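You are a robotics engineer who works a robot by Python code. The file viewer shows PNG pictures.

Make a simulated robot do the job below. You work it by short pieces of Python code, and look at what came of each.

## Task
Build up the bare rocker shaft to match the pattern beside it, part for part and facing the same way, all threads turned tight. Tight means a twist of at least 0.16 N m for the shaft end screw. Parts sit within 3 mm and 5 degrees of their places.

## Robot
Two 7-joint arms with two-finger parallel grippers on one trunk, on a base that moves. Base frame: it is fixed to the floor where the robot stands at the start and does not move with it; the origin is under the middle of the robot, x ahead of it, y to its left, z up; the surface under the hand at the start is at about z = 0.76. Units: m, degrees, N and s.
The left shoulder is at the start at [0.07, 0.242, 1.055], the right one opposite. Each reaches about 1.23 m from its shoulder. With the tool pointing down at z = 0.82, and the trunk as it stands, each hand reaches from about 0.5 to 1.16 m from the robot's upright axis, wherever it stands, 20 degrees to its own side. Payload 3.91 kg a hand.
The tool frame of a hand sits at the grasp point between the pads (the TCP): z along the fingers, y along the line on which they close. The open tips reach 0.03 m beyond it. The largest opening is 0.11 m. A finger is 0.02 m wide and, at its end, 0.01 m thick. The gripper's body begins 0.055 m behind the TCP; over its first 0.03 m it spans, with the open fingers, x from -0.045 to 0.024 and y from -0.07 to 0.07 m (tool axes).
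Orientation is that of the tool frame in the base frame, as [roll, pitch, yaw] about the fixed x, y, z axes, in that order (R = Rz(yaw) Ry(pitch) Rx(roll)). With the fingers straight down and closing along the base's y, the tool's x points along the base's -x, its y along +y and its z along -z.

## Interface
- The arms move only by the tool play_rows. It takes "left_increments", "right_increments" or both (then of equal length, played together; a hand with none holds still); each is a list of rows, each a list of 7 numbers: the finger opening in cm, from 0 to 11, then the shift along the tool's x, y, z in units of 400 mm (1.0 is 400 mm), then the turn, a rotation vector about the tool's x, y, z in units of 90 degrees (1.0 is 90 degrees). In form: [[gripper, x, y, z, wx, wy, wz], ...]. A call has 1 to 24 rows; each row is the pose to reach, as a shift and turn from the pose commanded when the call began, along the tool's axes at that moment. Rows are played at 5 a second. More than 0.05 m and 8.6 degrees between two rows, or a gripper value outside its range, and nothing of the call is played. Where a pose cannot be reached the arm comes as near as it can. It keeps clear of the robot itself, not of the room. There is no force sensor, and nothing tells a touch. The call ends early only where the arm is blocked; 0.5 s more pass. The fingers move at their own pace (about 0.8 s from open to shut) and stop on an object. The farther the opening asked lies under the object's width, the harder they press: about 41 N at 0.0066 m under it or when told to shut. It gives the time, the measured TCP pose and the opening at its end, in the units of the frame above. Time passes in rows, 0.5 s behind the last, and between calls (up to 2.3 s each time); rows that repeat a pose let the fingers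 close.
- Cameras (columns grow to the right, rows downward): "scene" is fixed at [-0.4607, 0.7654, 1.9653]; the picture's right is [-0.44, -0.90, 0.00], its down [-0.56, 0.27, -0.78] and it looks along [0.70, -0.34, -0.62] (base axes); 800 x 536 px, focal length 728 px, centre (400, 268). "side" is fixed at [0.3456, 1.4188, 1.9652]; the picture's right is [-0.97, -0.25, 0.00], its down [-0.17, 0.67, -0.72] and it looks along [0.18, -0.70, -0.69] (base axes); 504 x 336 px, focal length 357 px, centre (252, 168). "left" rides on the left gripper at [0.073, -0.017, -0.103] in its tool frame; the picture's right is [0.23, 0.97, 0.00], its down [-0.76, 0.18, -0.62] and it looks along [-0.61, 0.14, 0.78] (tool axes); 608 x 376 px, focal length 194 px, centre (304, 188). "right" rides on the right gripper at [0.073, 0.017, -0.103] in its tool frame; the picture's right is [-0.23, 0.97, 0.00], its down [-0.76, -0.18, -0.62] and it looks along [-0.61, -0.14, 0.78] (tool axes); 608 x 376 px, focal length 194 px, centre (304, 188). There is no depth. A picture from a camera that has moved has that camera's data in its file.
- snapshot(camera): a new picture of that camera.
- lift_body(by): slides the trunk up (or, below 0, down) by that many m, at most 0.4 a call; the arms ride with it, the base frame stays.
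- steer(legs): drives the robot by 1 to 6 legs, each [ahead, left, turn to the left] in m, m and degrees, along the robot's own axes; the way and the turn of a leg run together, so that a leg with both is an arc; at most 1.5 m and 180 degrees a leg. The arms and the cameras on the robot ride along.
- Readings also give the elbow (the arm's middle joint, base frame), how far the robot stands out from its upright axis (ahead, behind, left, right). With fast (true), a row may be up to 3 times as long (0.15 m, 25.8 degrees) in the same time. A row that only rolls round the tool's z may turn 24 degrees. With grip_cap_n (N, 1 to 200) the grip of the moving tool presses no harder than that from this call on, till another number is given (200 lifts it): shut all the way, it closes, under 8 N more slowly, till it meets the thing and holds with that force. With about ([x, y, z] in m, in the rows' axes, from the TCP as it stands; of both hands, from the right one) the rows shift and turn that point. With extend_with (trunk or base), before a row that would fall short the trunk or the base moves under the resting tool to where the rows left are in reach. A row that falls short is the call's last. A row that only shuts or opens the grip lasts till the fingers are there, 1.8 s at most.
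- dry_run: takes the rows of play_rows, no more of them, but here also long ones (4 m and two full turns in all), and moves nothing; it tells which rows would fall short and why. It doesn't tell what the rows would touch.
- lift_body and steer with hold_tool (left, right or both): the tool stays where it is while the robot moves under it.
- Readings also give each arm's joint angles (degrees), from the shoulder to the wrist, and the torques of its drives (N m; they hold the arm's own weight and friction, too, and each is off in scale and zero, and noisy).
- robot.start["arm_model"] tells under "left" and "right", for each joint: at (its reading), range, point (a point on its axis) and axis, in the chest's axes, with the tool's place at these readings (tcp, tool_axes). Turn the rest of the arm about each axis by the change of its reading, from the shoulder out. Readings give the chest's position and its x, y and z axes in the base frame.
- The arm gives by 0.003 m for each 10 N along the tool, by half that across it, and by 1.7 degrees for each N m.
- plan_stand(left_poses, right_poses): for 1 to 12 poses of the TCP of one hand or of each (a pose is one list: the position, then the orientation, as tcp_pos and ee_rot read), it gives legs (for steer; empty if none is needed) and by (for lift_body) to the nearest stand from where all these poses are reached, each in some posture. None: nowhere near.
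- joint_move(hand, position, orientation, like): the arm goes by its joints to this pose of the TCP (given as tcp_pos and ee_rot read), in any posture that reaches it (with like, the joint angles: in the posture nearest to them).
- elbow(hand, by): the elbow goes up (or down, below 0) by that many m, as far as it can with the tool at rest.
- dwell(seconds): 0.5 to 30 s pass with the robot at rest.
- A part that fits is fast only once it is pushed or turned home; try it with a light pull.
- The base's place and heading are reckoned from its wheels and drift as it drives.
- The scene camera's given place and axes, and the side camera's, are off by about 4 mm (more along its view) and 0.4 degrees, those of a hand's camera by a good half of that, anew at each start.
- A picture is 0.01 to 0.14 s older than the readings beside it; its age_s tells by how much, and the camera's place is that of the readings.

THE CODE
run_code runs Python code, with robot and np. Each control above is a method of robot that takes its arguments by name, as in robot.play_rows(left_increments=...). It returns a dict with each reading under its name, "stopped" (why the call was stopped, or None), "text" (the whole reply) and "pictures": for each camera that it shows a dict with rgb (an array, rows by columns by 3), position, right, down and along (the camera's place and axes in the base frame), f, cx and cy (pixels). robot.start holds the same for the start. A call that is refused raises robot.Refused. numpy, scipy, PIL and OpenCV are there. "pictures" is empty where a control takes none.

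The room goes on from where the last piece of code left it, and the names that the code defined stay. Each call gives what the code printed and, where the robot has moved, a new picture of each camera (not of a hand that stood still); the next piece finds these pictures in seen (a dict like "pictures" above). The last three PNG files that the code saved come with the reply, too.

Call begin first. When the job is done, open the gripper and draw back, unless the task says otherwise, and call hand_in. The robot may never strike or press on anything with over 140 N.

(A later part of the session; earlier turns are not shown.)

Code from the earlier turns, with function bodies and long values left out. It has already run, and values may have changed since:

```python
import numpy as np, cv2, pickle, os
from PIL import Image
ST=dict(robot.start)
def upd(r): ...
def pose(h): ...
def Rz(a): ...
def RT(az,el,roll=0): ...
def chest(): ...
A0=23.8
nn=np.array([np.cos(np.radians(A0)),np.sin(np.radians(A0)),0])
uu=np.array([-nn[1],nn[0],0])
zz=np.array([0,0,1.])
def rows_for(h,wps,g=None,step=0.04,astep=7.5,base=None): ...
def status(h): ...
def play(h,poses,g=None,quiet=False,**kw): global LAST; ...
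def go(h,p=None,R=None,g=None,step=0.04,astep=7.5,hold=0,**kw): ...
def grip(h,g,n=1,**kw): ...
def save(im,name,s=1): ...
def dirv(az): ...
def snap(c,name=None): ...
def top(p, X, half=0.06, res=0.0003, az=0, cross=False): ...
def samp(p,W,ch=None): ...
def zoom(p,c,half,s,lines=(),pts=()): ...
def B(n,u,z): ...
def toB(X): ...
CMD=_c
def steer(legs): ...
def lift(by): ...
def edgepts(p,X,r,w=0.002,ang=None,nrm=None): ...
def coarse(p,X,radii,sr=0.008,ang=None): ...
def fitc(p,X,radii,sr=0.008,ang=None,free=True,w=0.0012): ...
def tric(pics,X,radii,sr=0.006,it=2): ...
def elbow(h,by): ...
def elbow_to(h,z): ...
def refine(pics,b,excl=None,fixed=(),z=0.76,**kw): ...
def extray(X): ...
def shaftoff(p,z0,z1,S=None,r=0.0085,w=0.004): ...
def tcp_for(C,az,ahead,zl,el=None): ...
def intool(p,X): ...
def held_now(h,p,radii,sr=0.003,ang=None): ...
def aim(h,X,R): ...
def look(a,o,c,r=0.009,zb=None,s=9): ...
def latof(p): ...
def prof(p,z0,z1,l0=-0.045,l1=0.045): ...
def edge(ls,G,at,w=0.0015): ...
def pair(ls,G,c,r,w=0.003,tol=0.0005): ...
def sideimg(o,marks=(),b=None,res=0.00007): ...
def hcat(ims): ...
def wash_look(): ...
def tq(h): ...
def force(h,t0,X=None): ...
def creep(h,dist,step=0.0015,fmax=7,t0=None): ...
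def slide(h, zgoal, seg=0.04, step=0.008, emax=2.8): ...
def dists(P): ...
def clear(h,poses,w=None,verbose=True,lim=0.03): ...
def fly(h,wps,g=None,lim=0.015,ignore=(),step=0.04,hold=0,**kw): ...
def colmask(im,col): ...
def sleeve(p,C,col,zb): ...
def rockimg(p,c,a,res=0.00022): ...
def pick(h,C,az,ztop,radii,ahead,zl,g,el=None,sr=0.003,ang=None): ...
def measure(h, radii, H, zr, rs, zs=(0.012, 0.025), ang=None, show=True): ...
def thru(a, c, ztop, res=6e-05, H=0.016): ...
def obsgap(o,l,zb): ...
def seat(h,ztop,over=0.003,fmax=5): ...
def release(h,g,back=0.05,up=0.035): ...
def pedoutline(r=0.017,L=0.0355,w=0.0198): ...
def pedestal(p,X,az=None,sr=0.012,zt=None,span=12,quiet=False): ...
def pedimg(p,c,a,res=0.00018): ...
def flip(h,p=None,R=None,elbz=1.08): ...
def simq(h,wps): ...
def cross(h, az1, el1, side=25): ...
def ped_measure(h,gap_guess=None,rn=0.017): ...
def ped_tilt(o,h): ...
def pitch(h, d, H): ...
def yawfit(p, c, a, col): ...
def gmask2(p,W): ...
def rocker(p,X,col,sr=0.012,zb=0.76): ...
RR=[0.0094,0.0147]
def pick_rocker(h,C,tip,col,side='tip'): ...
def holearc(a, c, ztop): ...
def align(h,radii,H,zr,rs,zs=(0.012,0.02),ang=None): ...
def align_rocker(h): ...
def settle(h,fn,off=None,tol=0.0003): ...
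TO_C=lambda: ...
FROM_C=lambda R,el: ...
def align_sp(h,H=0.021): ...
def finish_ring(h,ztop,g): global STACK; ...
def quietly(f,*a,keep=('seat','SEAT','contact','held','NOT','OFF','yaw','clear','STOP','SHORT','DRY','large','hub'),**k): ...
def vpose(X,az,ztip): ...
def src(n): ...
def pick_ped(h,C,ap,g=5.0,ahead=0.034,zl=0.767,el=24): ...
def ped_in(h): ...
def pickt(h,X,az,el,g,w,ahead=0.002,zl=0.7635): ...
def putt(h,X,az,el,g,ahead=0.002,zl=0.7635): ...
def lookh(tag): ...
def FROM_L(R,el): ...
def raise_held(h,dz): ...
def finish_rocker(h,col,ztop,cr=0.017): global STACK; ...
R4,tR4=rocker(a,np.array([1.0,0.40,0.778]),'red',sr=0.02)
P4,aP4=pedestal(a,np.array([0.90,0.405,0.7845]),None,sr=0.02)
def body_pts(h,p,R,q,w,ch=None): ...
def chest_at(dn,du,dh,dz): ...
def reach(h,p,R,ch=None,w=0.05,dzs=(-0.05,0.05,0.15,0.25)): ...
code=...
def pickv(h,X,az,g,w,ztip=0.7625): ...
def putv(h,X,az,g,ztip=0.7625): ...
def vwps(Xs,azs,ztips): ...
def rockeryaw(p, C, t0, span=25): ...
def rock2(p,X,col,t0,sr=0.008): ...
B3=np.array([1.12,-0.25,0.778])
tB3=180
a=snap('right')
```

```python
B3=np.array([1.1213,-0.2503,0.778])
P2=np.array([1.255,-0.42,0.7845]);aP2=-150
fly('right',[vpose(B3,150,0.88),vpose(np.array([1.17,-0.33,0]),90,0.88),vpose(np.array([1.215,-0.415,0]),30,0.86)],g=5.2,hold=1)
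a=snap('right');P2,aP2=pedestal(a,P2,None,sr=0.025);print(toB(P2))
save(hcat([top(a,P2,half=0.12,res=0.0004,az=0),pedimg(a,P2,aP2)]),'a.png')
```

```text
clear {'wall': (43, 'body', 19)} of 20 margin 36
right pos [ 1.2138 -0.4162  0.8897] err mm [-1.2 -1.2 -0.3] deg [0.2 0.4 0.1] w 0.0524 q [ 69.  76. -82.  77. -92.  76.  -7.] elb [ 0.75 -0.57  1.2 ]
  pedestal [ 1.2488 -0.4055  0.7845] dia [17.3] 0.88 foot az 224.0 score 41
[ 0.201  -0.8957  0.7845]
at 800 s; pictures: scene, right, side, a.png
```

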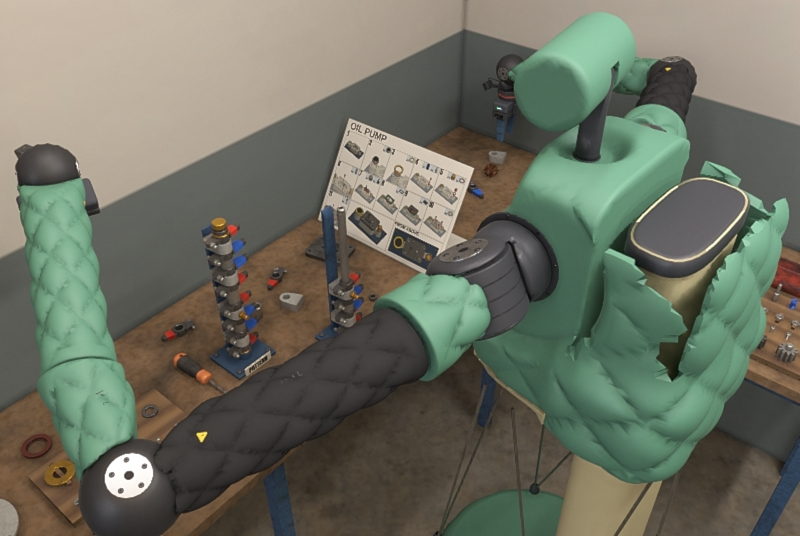

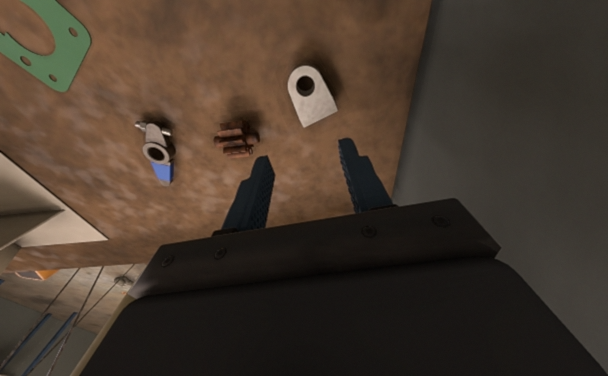

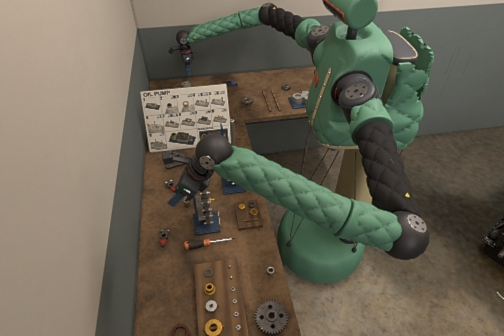

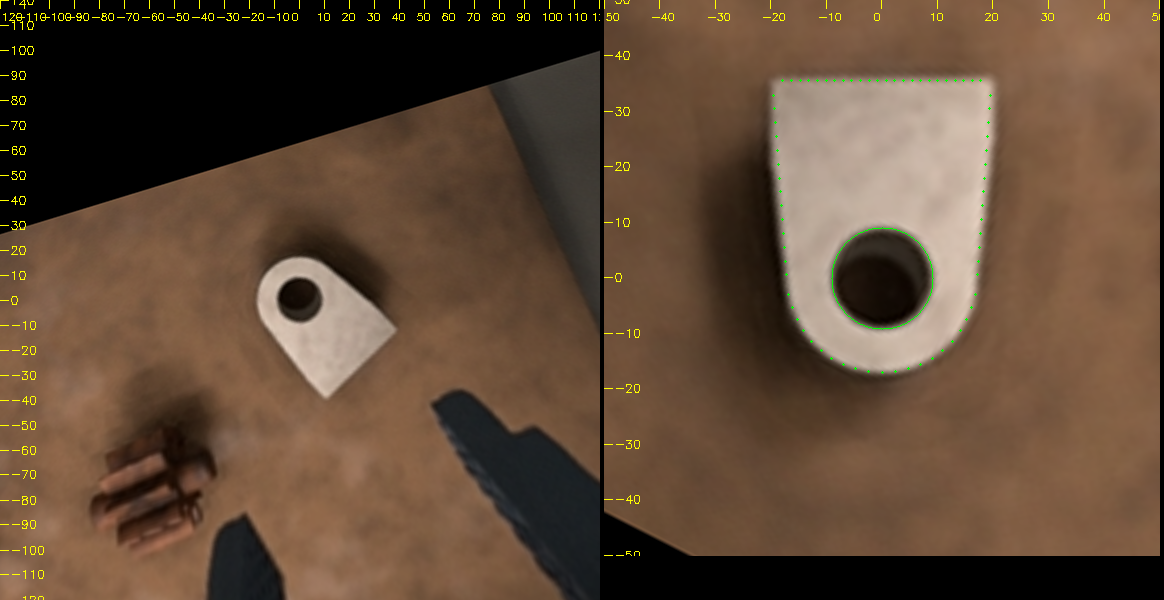

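```python
X=P2+0.03*dirv(aP2)
fly('right',[vpose(X,aP2-180,0.815)],g=5.2,hold=1,quiet=True)
a=snap('right');P2,aP2=pedestal(a,P2,aP2,sr=0.004);X=P2+0.03*dirv(aP2)
pickv('right',X,aP2-180,5.2,0.040,ztip=0.7635)
P2=np.array([1.07,-0.395,0.7845]);aP2=-12;Xn=P2+0.03*dirv(aP2)
fly('right',[vpose(X,44,0.83),vpose((X+Xn)/2,100,0.83),vpose(Xn,168,0.83),vpose(Xn,168,0.79)],step=0.02)
putv('right',Xn,168,5.2,ztip=0.7635)
a=snap('right');P2,aP2=pedestal(a,P2,aP2,sr=0.006);save(hcat([np.array(Image.open('a.png')),pedimg(a,P2,aP2)]),'a.png')
```

```text
clear {'wall': (28, 'body', 1), 'bench': (54, 'finger', 1)} of 2 margin 40
  pedestal [ 1.2494 -0.4045  0.7845] dia [17.7] 0.99 foot az 224.0 score 44
  clear {'wall': (29, 'body', 0), 'bench': (38, 'finger', 0)} of 1 margin 43
  widths 0.0401 0.0397 0.0397
  clear {'wall': (29, 'body', 0), 'bench': (30, 'finger', 21)} of 22 margin 37
right pos [ 1.0992 -0.4028  0.8176] err mm [-0.1 -1.6 -2.4] deg [0.2 0.3 0.1] w 0.026 q [  59.   83.  -83.   93.  -95.   67. -136.] elb [ 0.69 -0.61  1.21]
  down at -1.0
  pedestal [ 1.0645 -0.3983  0.7845] dia [18.4] 0.42 foot az -7.2 score 1
at 819 s; pictures: scene, right, side, a.png
```

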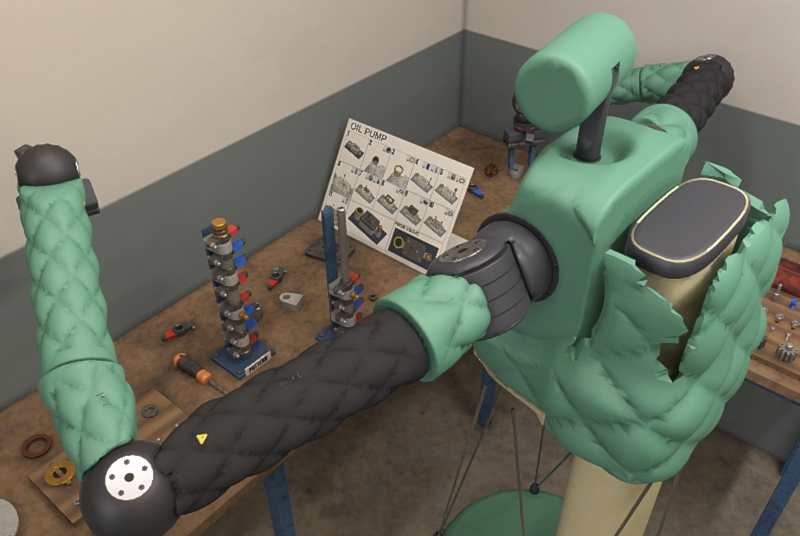

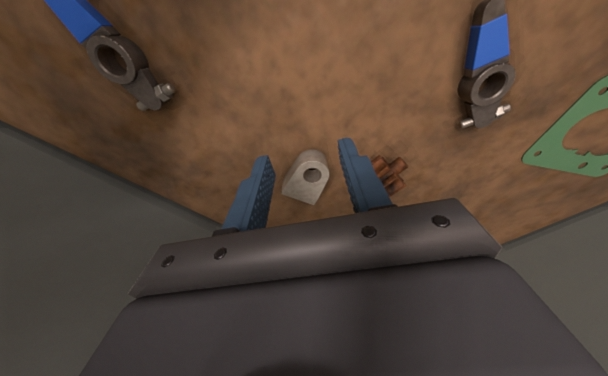

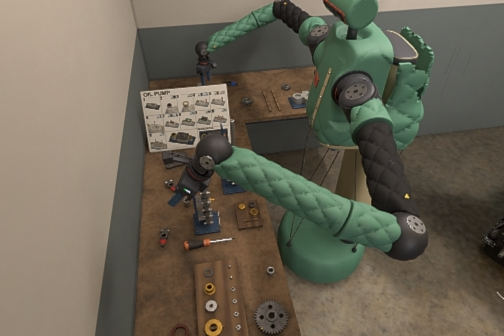

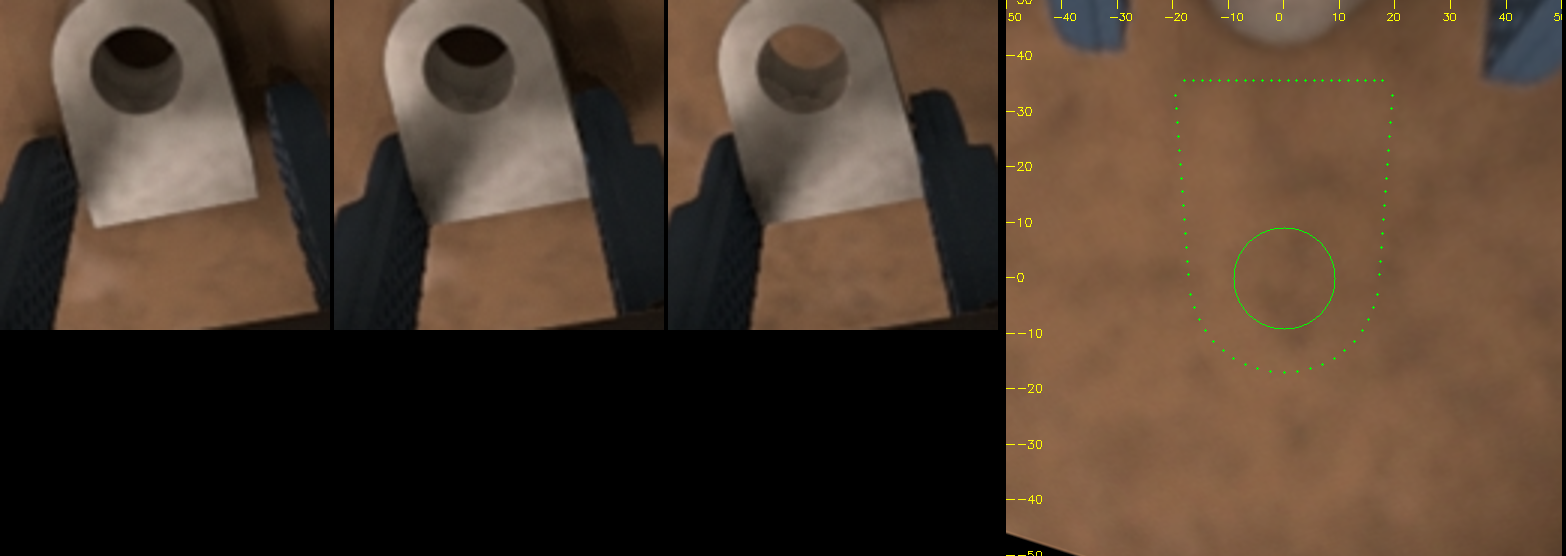

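```python
fly('right',[vpose(np.array([1.13,-0.39,0]),120,0.86),vpose(np.array([1.10,-0.39,0]),45,0.86)],g=6.6,hold=1)
a=snap('right');P2,aP2=pedestal(a,np.array([1.125,-0.405,0.7845]),None,sr=0.025)
save(hcat([top(a,np.array([1.15,-0.37,0.7845]),half=0.12,res=0.0004,az=0),pedimg(a,P2,aP2)]),'a.png')
```

```text
clear {'bench': (59, 'finger', 0)} of 17 margin 41
right pos [ 1.1008 -0.3909  0.8901] err mm [ 0.8 -0.9  0.1] deg [-0.3  0.   0. ] w 0.066 q [ 64.  86. -81.  97. -94.  73. -12.] elb [ 0.67 -0.62  1.23]
  pedestal [ 1.136  -0.4101  0.7845] dia [17.2] 0.78 foot az 310.0 score 40
at 823 s; pictures: scene, right, side, a.png
```

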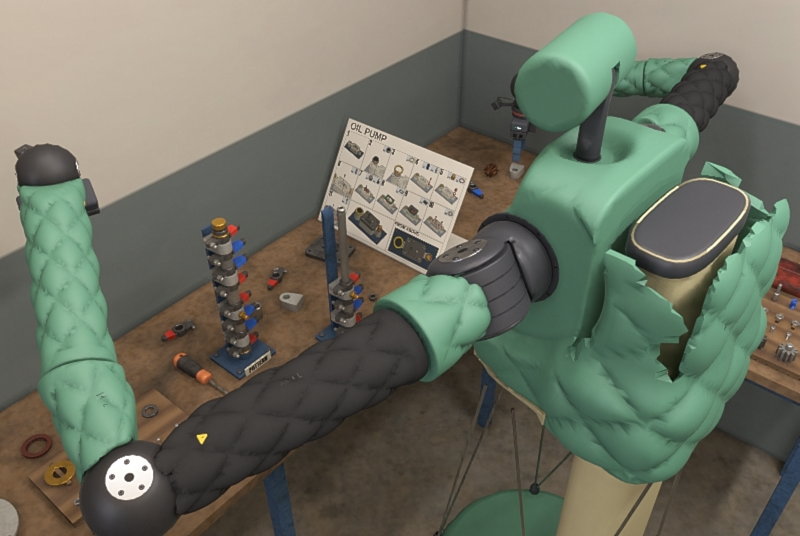

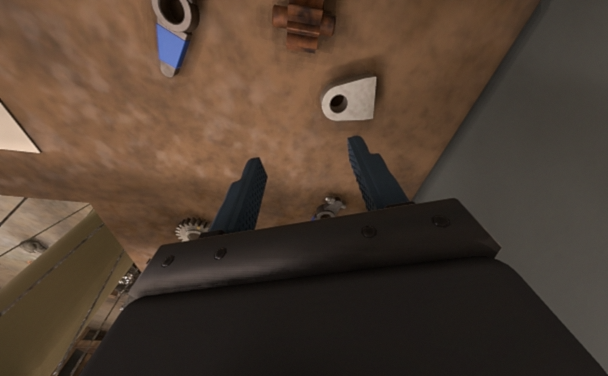

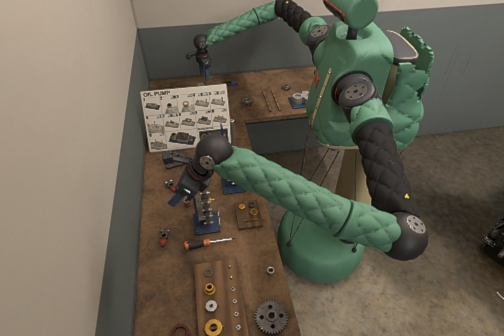

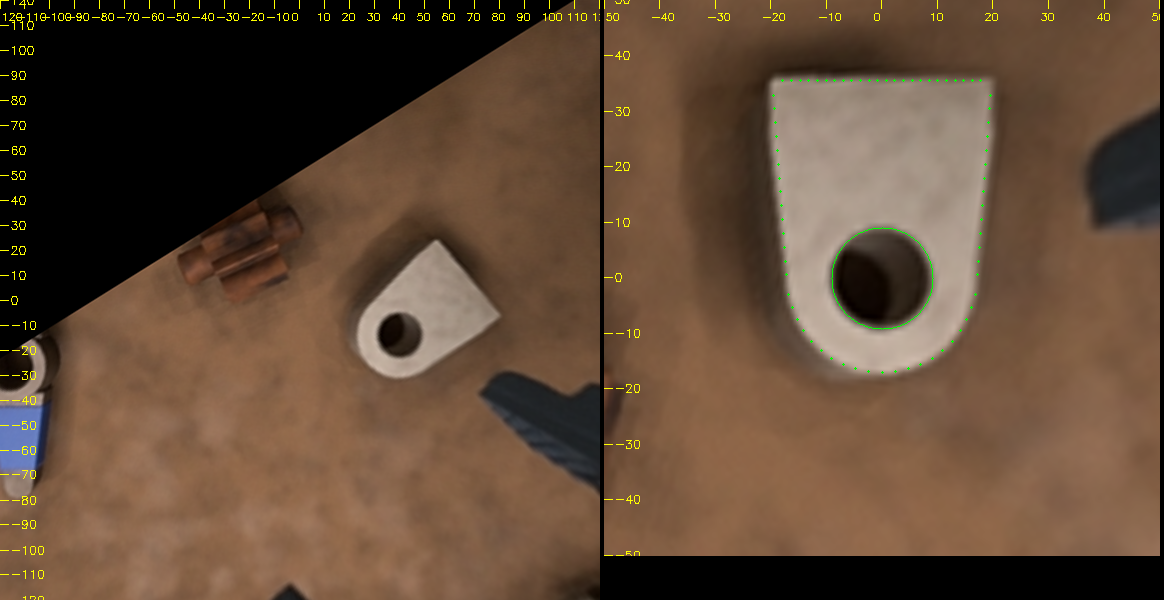

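```python
def pedX(P,a): return P+0.00935*dirv(a)
X=pedX(P2,aP2);az=aP2+90-360
fly('right',[vpose(X,az,0.815)],g=6.6,hold=1,quiet=True)
a=snap('right');P2,aP2=pedestal(a,P2,aP2,sr=0.004);X=pedX(P2,aP2);az=aP2+90-360
pickv('right',X,az,6.6,0.0527,ztip=0.7635)
P2=np.array([1.07,-0.395,0.7845]);aP2=-12;Xn=pedX(P2,aP2)
fly('right',[vpose(X,az,0.778),vpose(Xn,78,0.778)],step=0.02)
assert ST['right_grip_width']>0.051
putv('right',Xn,78,6.6,ztip=0.7635)
a=snap('right');P2,aP2=pedestal(a,P2,aP2,sr=0.006);save(hcat([np.array(Image.open('a.png')),pedimg(a,P2,aP2)]),'a.png')
```

```text
clear {'bench': (54, 'finger', 1)} of 2 margin 42
  pedestal [ 1.1373 -0.41    0.7845] dia [17.] 0.81 foot az 310.2 score 45
  clear {'bench': (38, 'finger', 0)} of 1 margin 45
  widths 0.0522 0.0517 0.0517
  clear {'bench': (18, 'finger', 1)} of 8 margin 47
right pos [ 1.079  -0.3982  0.8075] err mm [-0.1 -1.3 -0.5] deg [ 0.   0.2 -0.2] w 0.0517 q [ 60.  84. -85.  95. -96.  65. -44.] elb [ 0.68 -0.62  1.22]
  down at -1.0
  pedestal [ 1.0702 -0.3962  0.7845] dia [17.5] 0.86 foot az -12.0 score 40
at 840 s; pictures: scene, right, side, a.png
```

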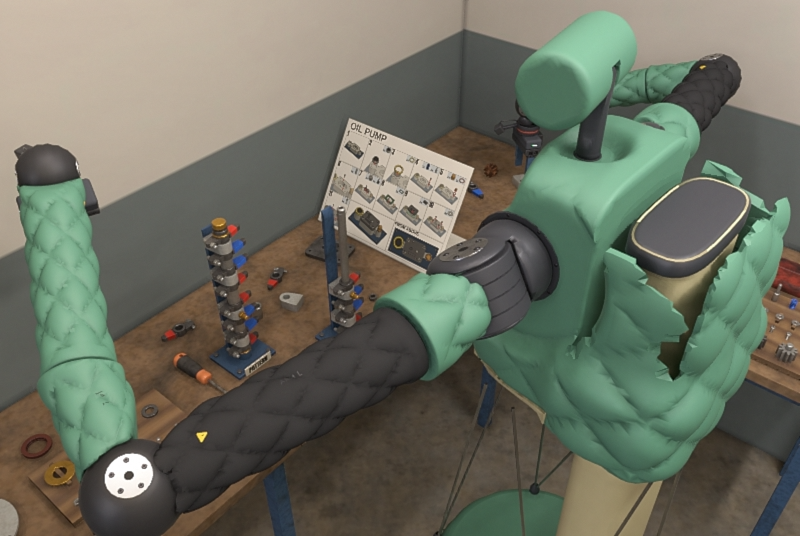

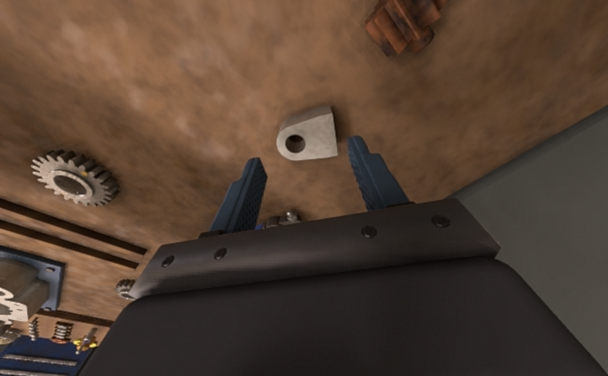

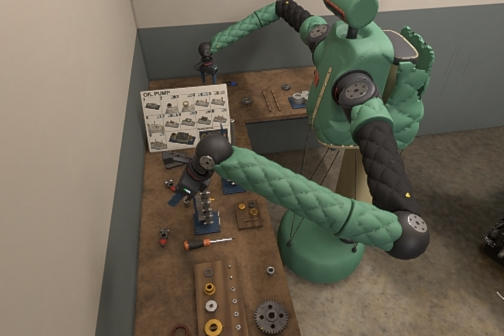

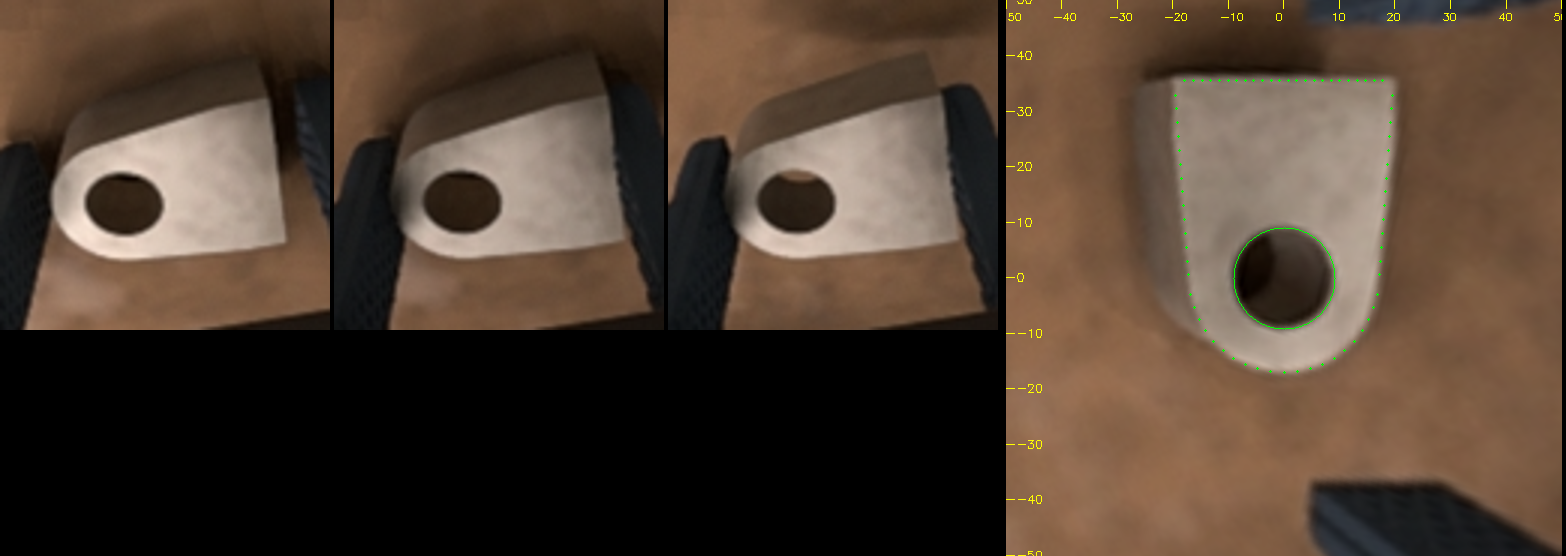

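```python
X=pedX(P4,aP4)
def OVER(az0,az1,z=1.09): return [vpose(np.array([1.06,-0.30,0]),az0,z-0.08),vpose(B(0.18,-0.55,0),az0,z),vpose(B(0.20,-0.32,0),(az0+az1)/2,z),vpose(B(0.22,-0.15,0),az1,z-0.04),vpose(B(0.22,-0.08,0),az1,0.92)]
fly('right',[vpose(P2,60,0.90)]+OVER(20,-45)+[vpose(X,-45,0.85)],g=6.6,hold=1,lim=0.025)
a=snap('right');P4,aP4=pedestal(a,P4,225,sr=0.012)
R4,tR4=rock2(a,R4,'red',134,sr=0.012)
save(hcat([top(a,B(0.24,0,0.7845),half=0.12,res=0.0004,az=A0),pedimg(a,P4,aP4)]),'a.png')
clear('right',rows_for('right',[vpose(pedX(P4,aP4),aP4+90,0.7635)]))
```

```text
clear {'poster': (-28, 'upper', 32)} of 33 margin 12
Traceback (most recent call last):
  File "code136", line 3, in <module>
    fly('right',[vpose(P2,60,0.90)]+OVER(20,-45)+[vpose(X,-45,0.85)],g=6.6,hold=1,lim=0.025)
    ~~~^^^^^^^^^^^^^^^^^^^^^^^^^^^^^^^^^^^^^^^^^^^^^^^^^^^^^^^^^^^^^^^^^^^^^^^^^^^^^^^^^^^^^
RuntimeError: too close {'poster': (np.float64(-0.028292740651077952), 'upper', 32)}
at 840 s; pictures: none, as the robot has not moved
```

```python
def now(h):
    P,r,tag=body_pts(h,*pose(h),np.array(ST[h+'_joint angles']),ST[h+'_grip_width']);D=dists(P)
    o={k:(int(1000*(d-r).min()),str(tag[(d-r).argmin()])) for k,d in D.items() if (d-r).min()<0.09};print('  now',o,'elb',np.round(toB(np.array(ST[h+'_elbow'])),2));return o
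fly('right',[vpose(P2,60,0.90)]+OVER(20,-45)[:-1],g=6.6,lim=0.025);now('right')
elbow_to('right',1.36);status('right');now('right')
clear('right',rows_for('right',[OVER(20,-45)[-1],vpose(X,-45,0.85),vpose(X,-45,0.7635)]))
```

```text
clear {'poster': (46, 'finger', 13)} of 26 margin 12
right pos [0.9662 0.2836 1.0806] err mm [ 0.9 -0.9  0.6] deg [ 0.   0.3 -0.2] w 0.0662 q [ 83.  32. -78. 104. -94.  99. 138.] elb [ 0.95 -0.22  1.2 ]
  now {} elb [-0.  -0.6  1.2]
right pos [0.9671 0.2839 1.0803] err mm [ 1.8 -0.6  0.3] deg [ 0.   0.3 -0.1] w 0.0662 q [ 85.  33. -82. 104. -93.  96. 138.] elb [ 0.94 -0.22  1.22]
right pos [0.9671 0.2839 1.0803] err mm [ 1.8 -0.6  0.3] deg [ 0.   0.3 -0.1] w 0.0662 q [ 85.  33. -82. 104. -93.  96. 138.] elb [ 0.94 -0.22  1.22]
  now {} elb [-0.   -0.6   1.22]
  clear {'poster': (-29, 'upper', 9), 'bench': (3, 'finger', 9)} of 10 margin 21
at 849 s; pictures: scene, right, side
```

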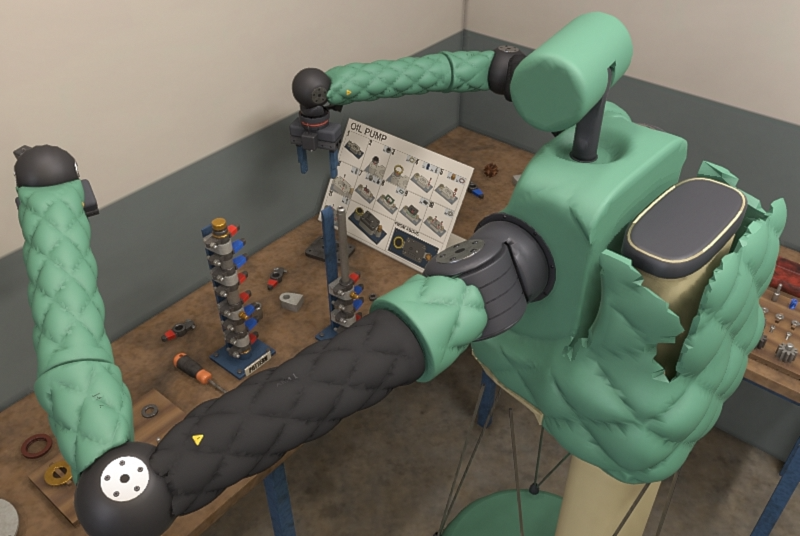

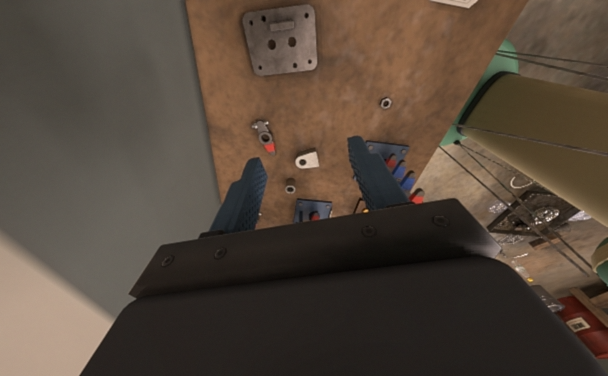

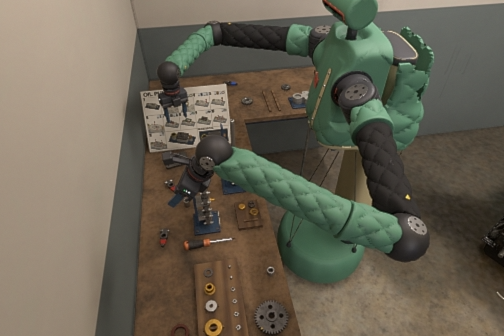

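```python
code='''
def now(h,verbose=True):
    P,r,tag=body_pts(h,*pose(h),np.array(ST[h+'_joint angles']),ST[h+'_grip_width']);D=dists(P);D['bench']=np.where(tag=='finger',1,D['bench'])
    o={k:(int(1000*(d-r).min()),str(tag[(d-r).argmin()])) for k,d in D.items() if (d-r).min()<0.09}
    if verbose:print('  now',o,'elb',np.round(toB(np.array(ST[h+'_elbow'])),2))
    return o
def stepfly(h,wps,g=None,seg=2,lim=20,step=0.03):
    ps=rows_for(h,wps,step=step);worst={}
    for i in range(0,len(ps),seg):
        play(h,ps[i:i+seg],g,quiet=True);o=now(h,False)
        for k,v in o.items():
            if k not in worst or v[0]<worst[k][0]:worst[k]=v
        if any(v[0]<lim for v in o.values()): now(h);raise RuntimeError('near')
    print('  worst',worst,'elb',np.round(toB(np.array(ST[h+'_elbow'])),2))
'''
open('lib31.py','w').write(code);exec(code)
lift(0.07);CMD['left']=pose('left');CMD['right']=pose('right');now('right')
stepfly('right',[OVER(20,-45)[-1],vpose(X,-45,0.85)]);status('right')
a=snap('right');P4,aP4=pedestal(a,P4,225,sr=0.012)
save(hcat([top(a,B(0.24,0,0.7845),half=0.12,res=0.0004,az=A0),pedimg(a,P4,aP4)]),'a.png')
```

```text
lift None [0.2626, 0.0541, 1.3272]
left pos [0.6978 0.8373 1.3189] err mm [-0.6  1.1 -1.1] deg [0.2 0.1 0.1] w 0.0463 q [ 62.  84. -42. 111. -91.  75.   9.] elb [0.11 0.83 1.31]
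right pos [0.9671 0.2849 1.1495] err mm [ 1.8  0.4 -0.5] deg [-0.1  0.2 -0.1] w 0.0662 q [ 85.  33. -82. 104. -93.  96. 138.] elb [ 0.94 -0.22  1.29]
  now {} elb [-0.   -0.6   1.29]
  worst {'poster': (40, 'fore'), 'shaft': (70, 'body'), 'stack': (72, 'body'), 'pattern': (83, 'fore')} elb [ 0.02 -0.47  1.14]
right pos [0.8757 0.4174 0.8785] err mm [ 0.3 -1.6 -1.5] deg [-0.1  0.3 -0.2] w 0.0662 q [  70.   17.  -92.   93. -110.   83.  144.] elb [ 0.91 -0.09  1.14]
  pedestal [0.8824 0.4249 0.7845] dia [17.] 0.77 foot az 225.5 score 43
at 857 s; pictures: scene, right, left, side, a.png
```

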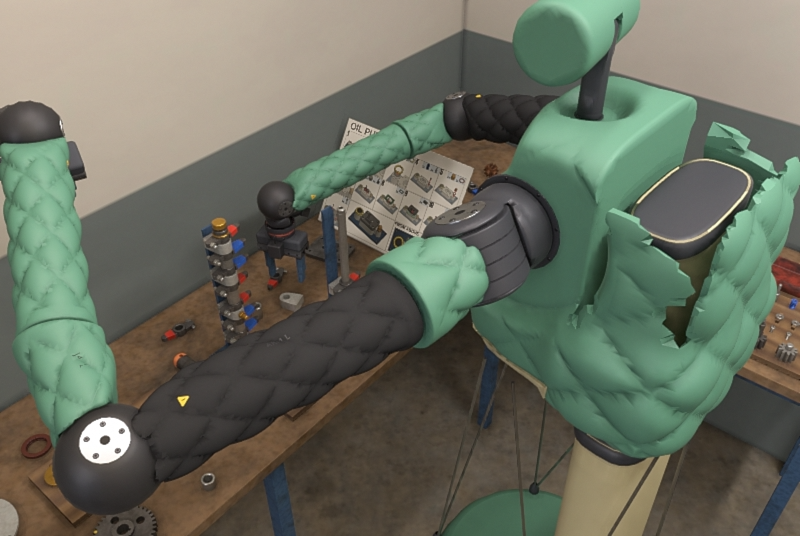

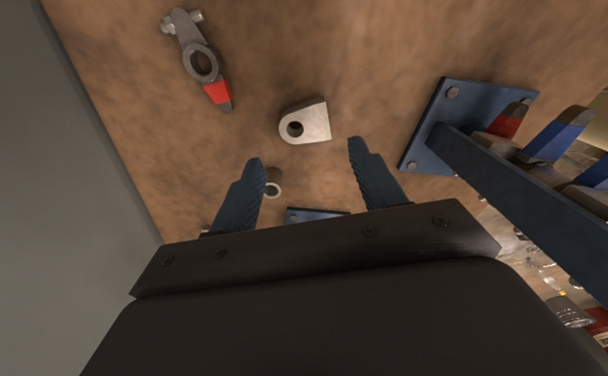

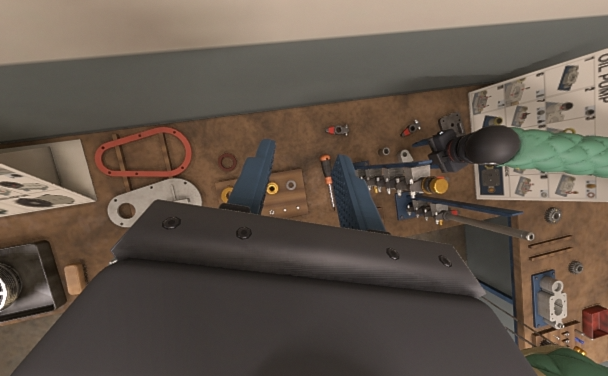

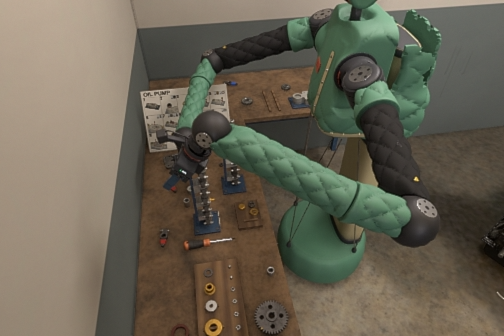

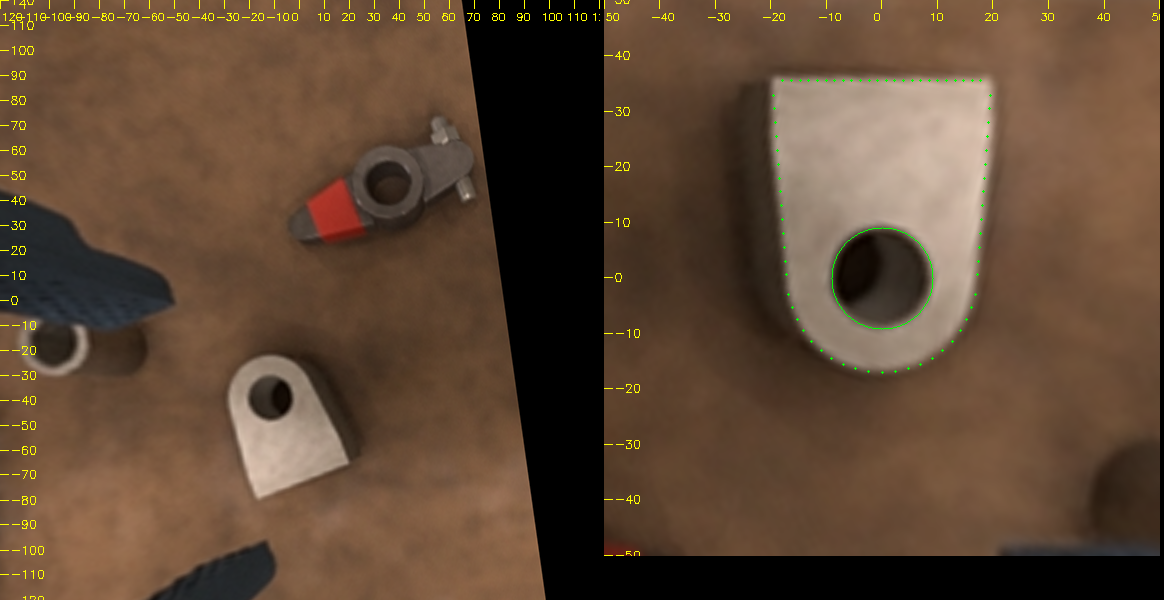

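```python
for i in range(3):
    r=upd(robot.elbow(hand='right',by=0.12));print(r['text'][:160].replace('\n',' | '));now('right');status('right')
    if ST['right_elbow'][2]>1.28:break
```

```text
time: 858.2 | left_tcp_pos: [0.6998, 0.8364, 1.3191] | left_ee_rot: [180.0, -34.9, 4.1] | left_grip_width: 0.0463 | left_joint angles: [61.9, 83.9, -42.1, 111.5, -91.2,
  now {'shaft': (70, 'body'), 'stack': (71, 'body'), 'pattern': (83, 'fore')} elb [ 0.06 -0.44  1.27]
right pos [0.8755 0.4176 0.8789] err mm [ 0.1 -1.4 -1.1] deg [ 0.2  0.1 -0.1] w 0.0662 q [  85.   14. -111.   93.  -97.   68.  148.] elb [ 0.94 -0.05  1.27]
time: 859.6 | left_tcp_pos: [0.7, 0.8365, 1.3191] | left_ee_rot: [179.9, -34.9, 4.1] | left_grip_width: 0.0463 | left_joint angles: [62.8, 83.8, -42.8, 111.5, -91.1, 75
  now {'shaft': (70, 'body'), 'stack': (73, 'body'), 'pattern': (83, 'fore')} elb [ 0.07 -0.38  1.38]
right pos [0.8759 0.4188 0.8812] err mm [ 0.5 -0.2  1.2] deg [ 0.2  0.1 -0.1] w 0.0662 q [  98.    7. -128.   93.  -84.   52.  148.] elb [0.92 0.01 1.38]
at 860 s; pictures: scene, side
```

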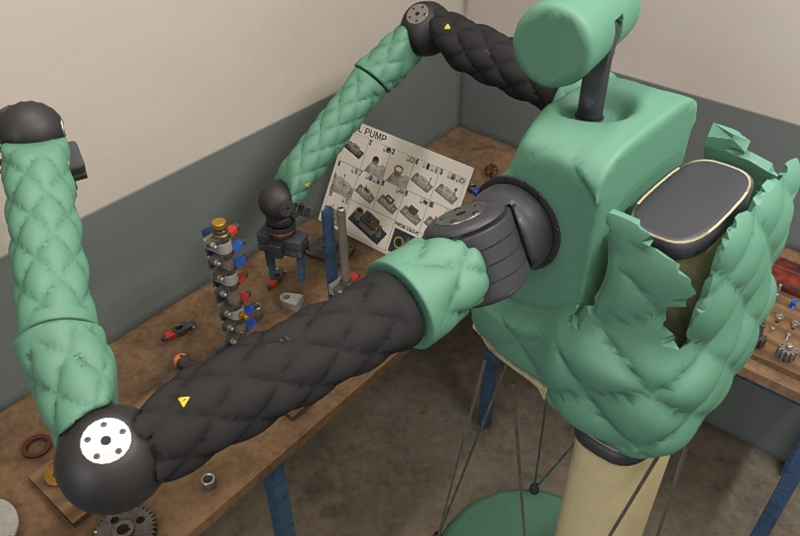

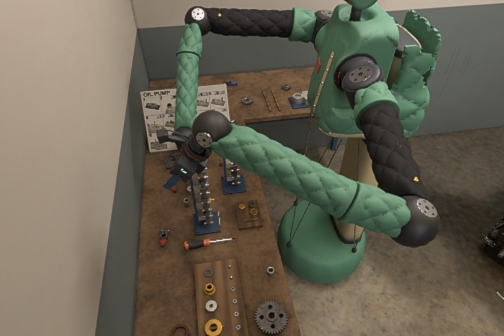

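```python
code='''
def shake(h,dz=0.03):
    p,R=CMD[h];w=ST[h+'_grip_width'];a=snap(h);q=p-dz*zz
    play(h,[(p-dz/2*zz,R),(q,R),(q+0.012*zz,R),(q,R),(q+0.012*zz+0.01*nn,R@Rz(5)),(q+0.004*zz-0.01*nn,R),(q+0.008*zz+0.01*uu,R@Rz(-5)),(q+0.004*zz,R),(q+0.004*zz,R),(q+0.004*zz,R),(q+0.02*zz,R),(p,R)],quiet=True)
    b=snap(h);print('  shake widths',w,ST[h+'_grip_width'])
    if abs(w-ST[h+'_grip_width'])>0.0005: raise RuntimeError('moved in grip')
    return a,b
'''
open('lib32.py','w').write(code);exec(code)
X=pedX(P4,aP4);az=aP4+90-360
stepfly('right',[vpose(X,az,0.815)]);a=snap('right');P4,aP4=pedestal(a,P4,aP4,sr=0.004);X=pedX(P4,aP4);az=aP4+90-360
pickv('right',X,az,6.6,0.0527,ztip=0.7635);now('right')
a,b=shake('right');save(hcat([zoom(x,(304,165),55,4) for x in(a,b)]),'a.png')
P4n=np.array([0.974,-0.375,0.7845]);Xn=pedX(P4n,-12)
wl=OVER(30,-45)[::-1]+[vpose(Xn,78,0.85),vpose(Xn,78,0.80)]
clear('right',rows_for('right',wl))
```

```text
worst {'shaft': (69, 'body'), 'stack': (69, 'body'), 'pattern': (83, 'fore')} elb [ 0.07 -0.37  1.35]
  pedestal [0.8827 0.4261 0.7845] dia [17.5] 0.74 foot az 225.8 score 38
  clear {'bench': (38, 'finger', 0)} of 1 margin 17
  widths 0.0529 0.052 0.052
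  now {'shaft': (71, 'body'), 'stack': (71, 'body'), 'pattern': (83, 'fore')} elb [ 0.07 -0.39  1.32]
  shake widths 0.052 0.052
  clear {'poster': (50, 'finger', 19), 'bench': (40, 'finger', 33)} of 34 margin 5
at 872 s; pictures: scene, right, side, a.png
```

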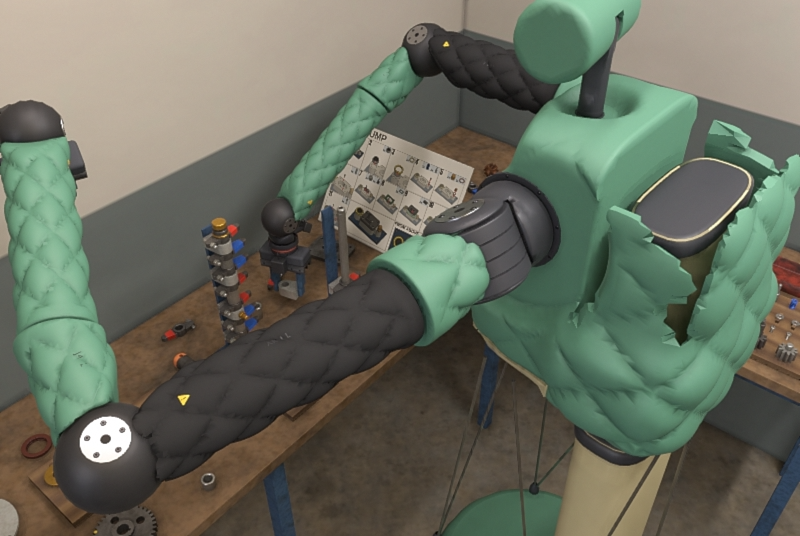

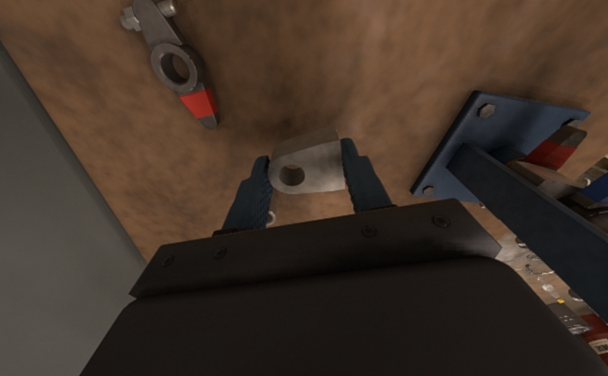

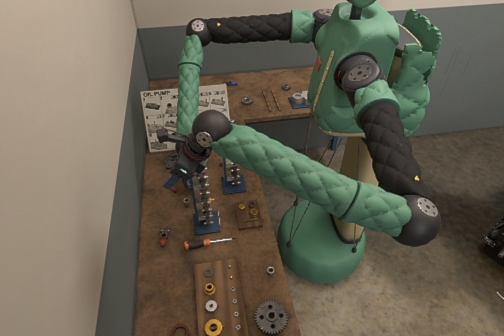

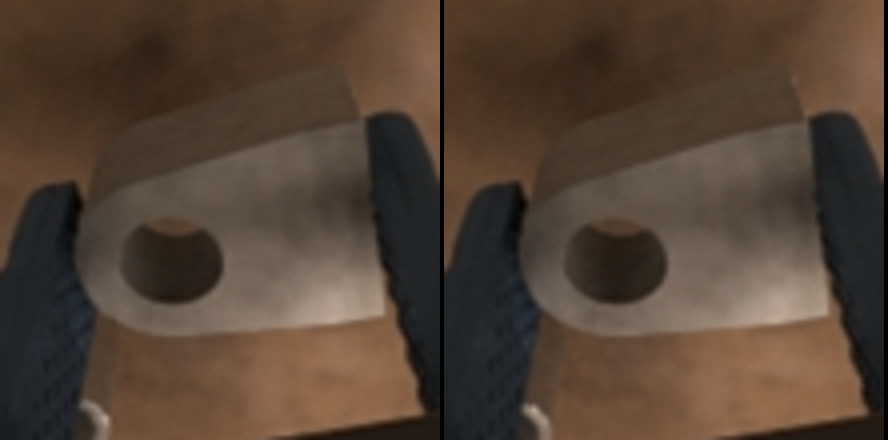

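```python
fly('right',wl[:2],step=0.03,lim=0.025);now('right');assert ST['right_grip_width']>0.051
fly('right',wl[2:],step=0.03,lim=0.025);now('right');assert ST['right_grip_width']>0.051
putv('right',Xn,78,6.6,ztip=0.7635)
a=snap('right');P4,aP4=pedestal(a,P4n,-12,sr=0.006);save(pedimg(a,P4,aP4),'a.png')
```

```text
clear {} of 10 margin 21
right pos [0.9646 0.2831 1.0801] err mm [-0.7 -1.4  0.1] deg [ 0.3  0.1 -0. ] w 0.052 q [ 111.   27. -122.  104.  -76.   64.  136.] elb [ 0.93 -0.18  1.48]
  now {} elb [-0.   -0.56  1.48]
  clear {'poster': (50, 'finger', 14), 'bench': (40, 'finger', 30)} of 31 margin 5
right pos [ 0.9851 -0.3782  0.8292] err mm [ 2.  -1.3 -0.8] deg [ 0.2 -0.   0.2] w 0.052 q [  93.   88. -128.  106. -101.   56.  -35.] elb [ 0.65 -0.63  1.31]
  now {'wall': (72, 'upper')} elb [-0.44 -0.86  1.31]
 z 0.7955 F n,u,z [-3.1 -0.6  7.1] err [ 2.1 -0.6  4.6]
contact
  down at 2.0
  pedestal [ 0.9765 -0.3723  0.7845] dia [17.7] 0.86 foot az -11.2 score 35
at 888 s; pictures: scene, right, side, a.png
```

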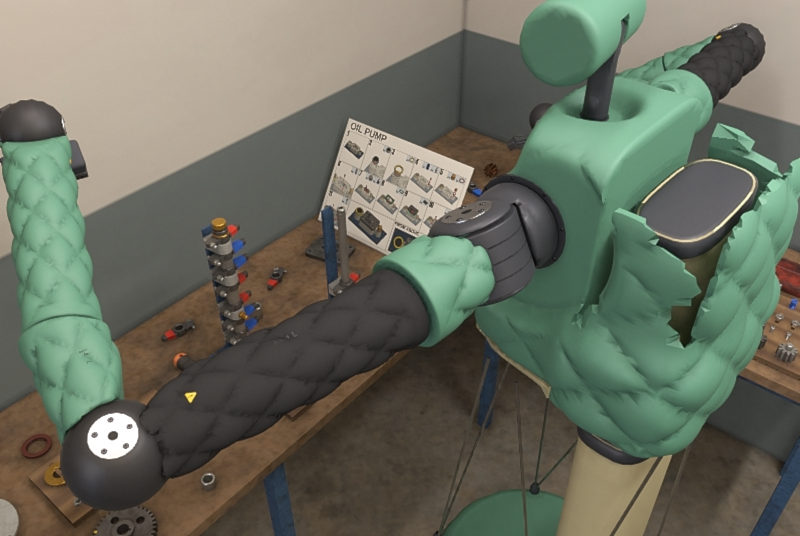

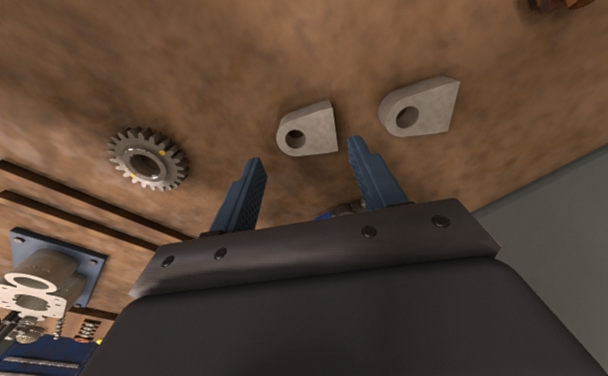

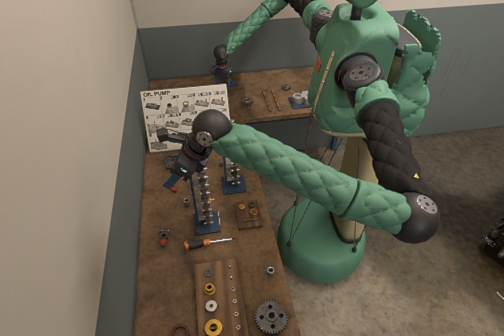

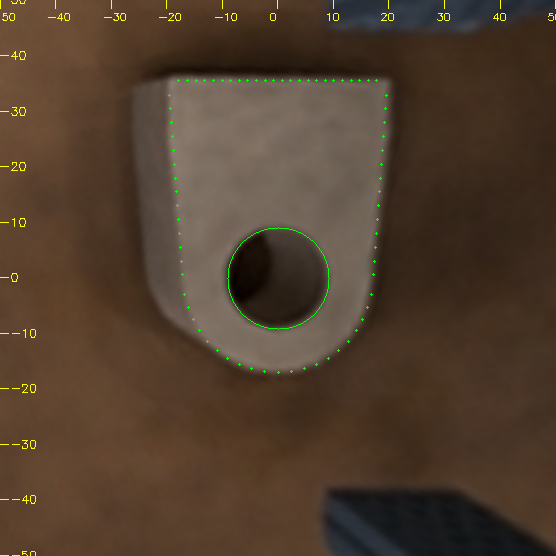

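```python
code='''
def putv(h,X,az,g,ztip=0.7635):
    p,R=vpose(X,az,ztip)
    go(h,p+0.016*zz,R,step=0.015,quiet=True);go(h,p+0.009*zz,step=0.004,hold=1,quiet=True)
    quietly(creep,h,0.011,step=0.00125,fmax=3.5,keep=())
    print('  down at',round((CMD[h][0][2]-p[2])*1000,1))
    grip(h,g,3,quiet=True);go(h,CMD[h][0]+0.05*zz,step=0.015,quiet=True)
def elbow_min(h,z):
    for i in range(3):
        if ST[h+'_elbow'][2]>=z-0.02:break
        upd(robot.elbow(hand=h,by=float(min(0.12,z-ST[h+'_elbow'][2]))))
'''
open('lib33.py','w').write(code);exec(code)
fly('right',[vpose(P4,60,0.90)]+OVER(20,-45)[:-1],g=4.6,lim=0.025);now('right')
stepfly('right',[OVER(20,-45)[-1]]);elbow_min('right',1.32)
stepfly('right',[vpose(R4,-46,0.85),vpose(R4,-46,0.815)]);upd(robot.dwell(seconds=0.5))
a=snap('right');R4,tR4=rock2(a,R4,'red',134,sr=0.008)
pickv('right',R4,tR4-180,4.4,0.0294,ztip=0.7615);now('right')
a,b=shake('right');save(hcat([zoom(x,(304,165),55,4) for x in(a,b)]),'a.png')
print(fitc(b,[R4[0],R4[1],0.818],RR,0.003))
```

```text
clear {'poster': (46, 'finger', 13)} of 26 margin 25
right pos [0.9651 0.2828 1.0813] err mm [-0.2 -1.7  1.3] deg [-0.1 -0.   0.2] w 0.0459 q [  98.   32. -105.  104.  -87.   77.  138.] elb [ 0.94 -0.22  1.38]
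  now {} elb [-0.   -0.6   1.38]
  worst {} elb [ 0.04 -0.53  1.31]
  worst {'wall': (44, 'body')} elb [ 0.06 -0.44  1.24]
  rocker [0.9843 0.4194 0.778 ] dia [18.4 29.3] 0.81 tip az 135.4 (centroid 133.1)
  clear {'wall': (43, 'body', 0), 'bench': (36, 'finger', 0)} of 1 margin 35
  widths 0.0299 0.0295 0.0295
  now {'wall': (44, 'body')} elb [ 0.06 -0.43  1.24]
  shake widths 0.0295 0.0295
(array([0.9831, 0.419 , 0.818 ]), array([0.0096, 0.0149]), np.float64(0.5753424657534246))
at 913 s; pictures: scene, right, side, a.png
```

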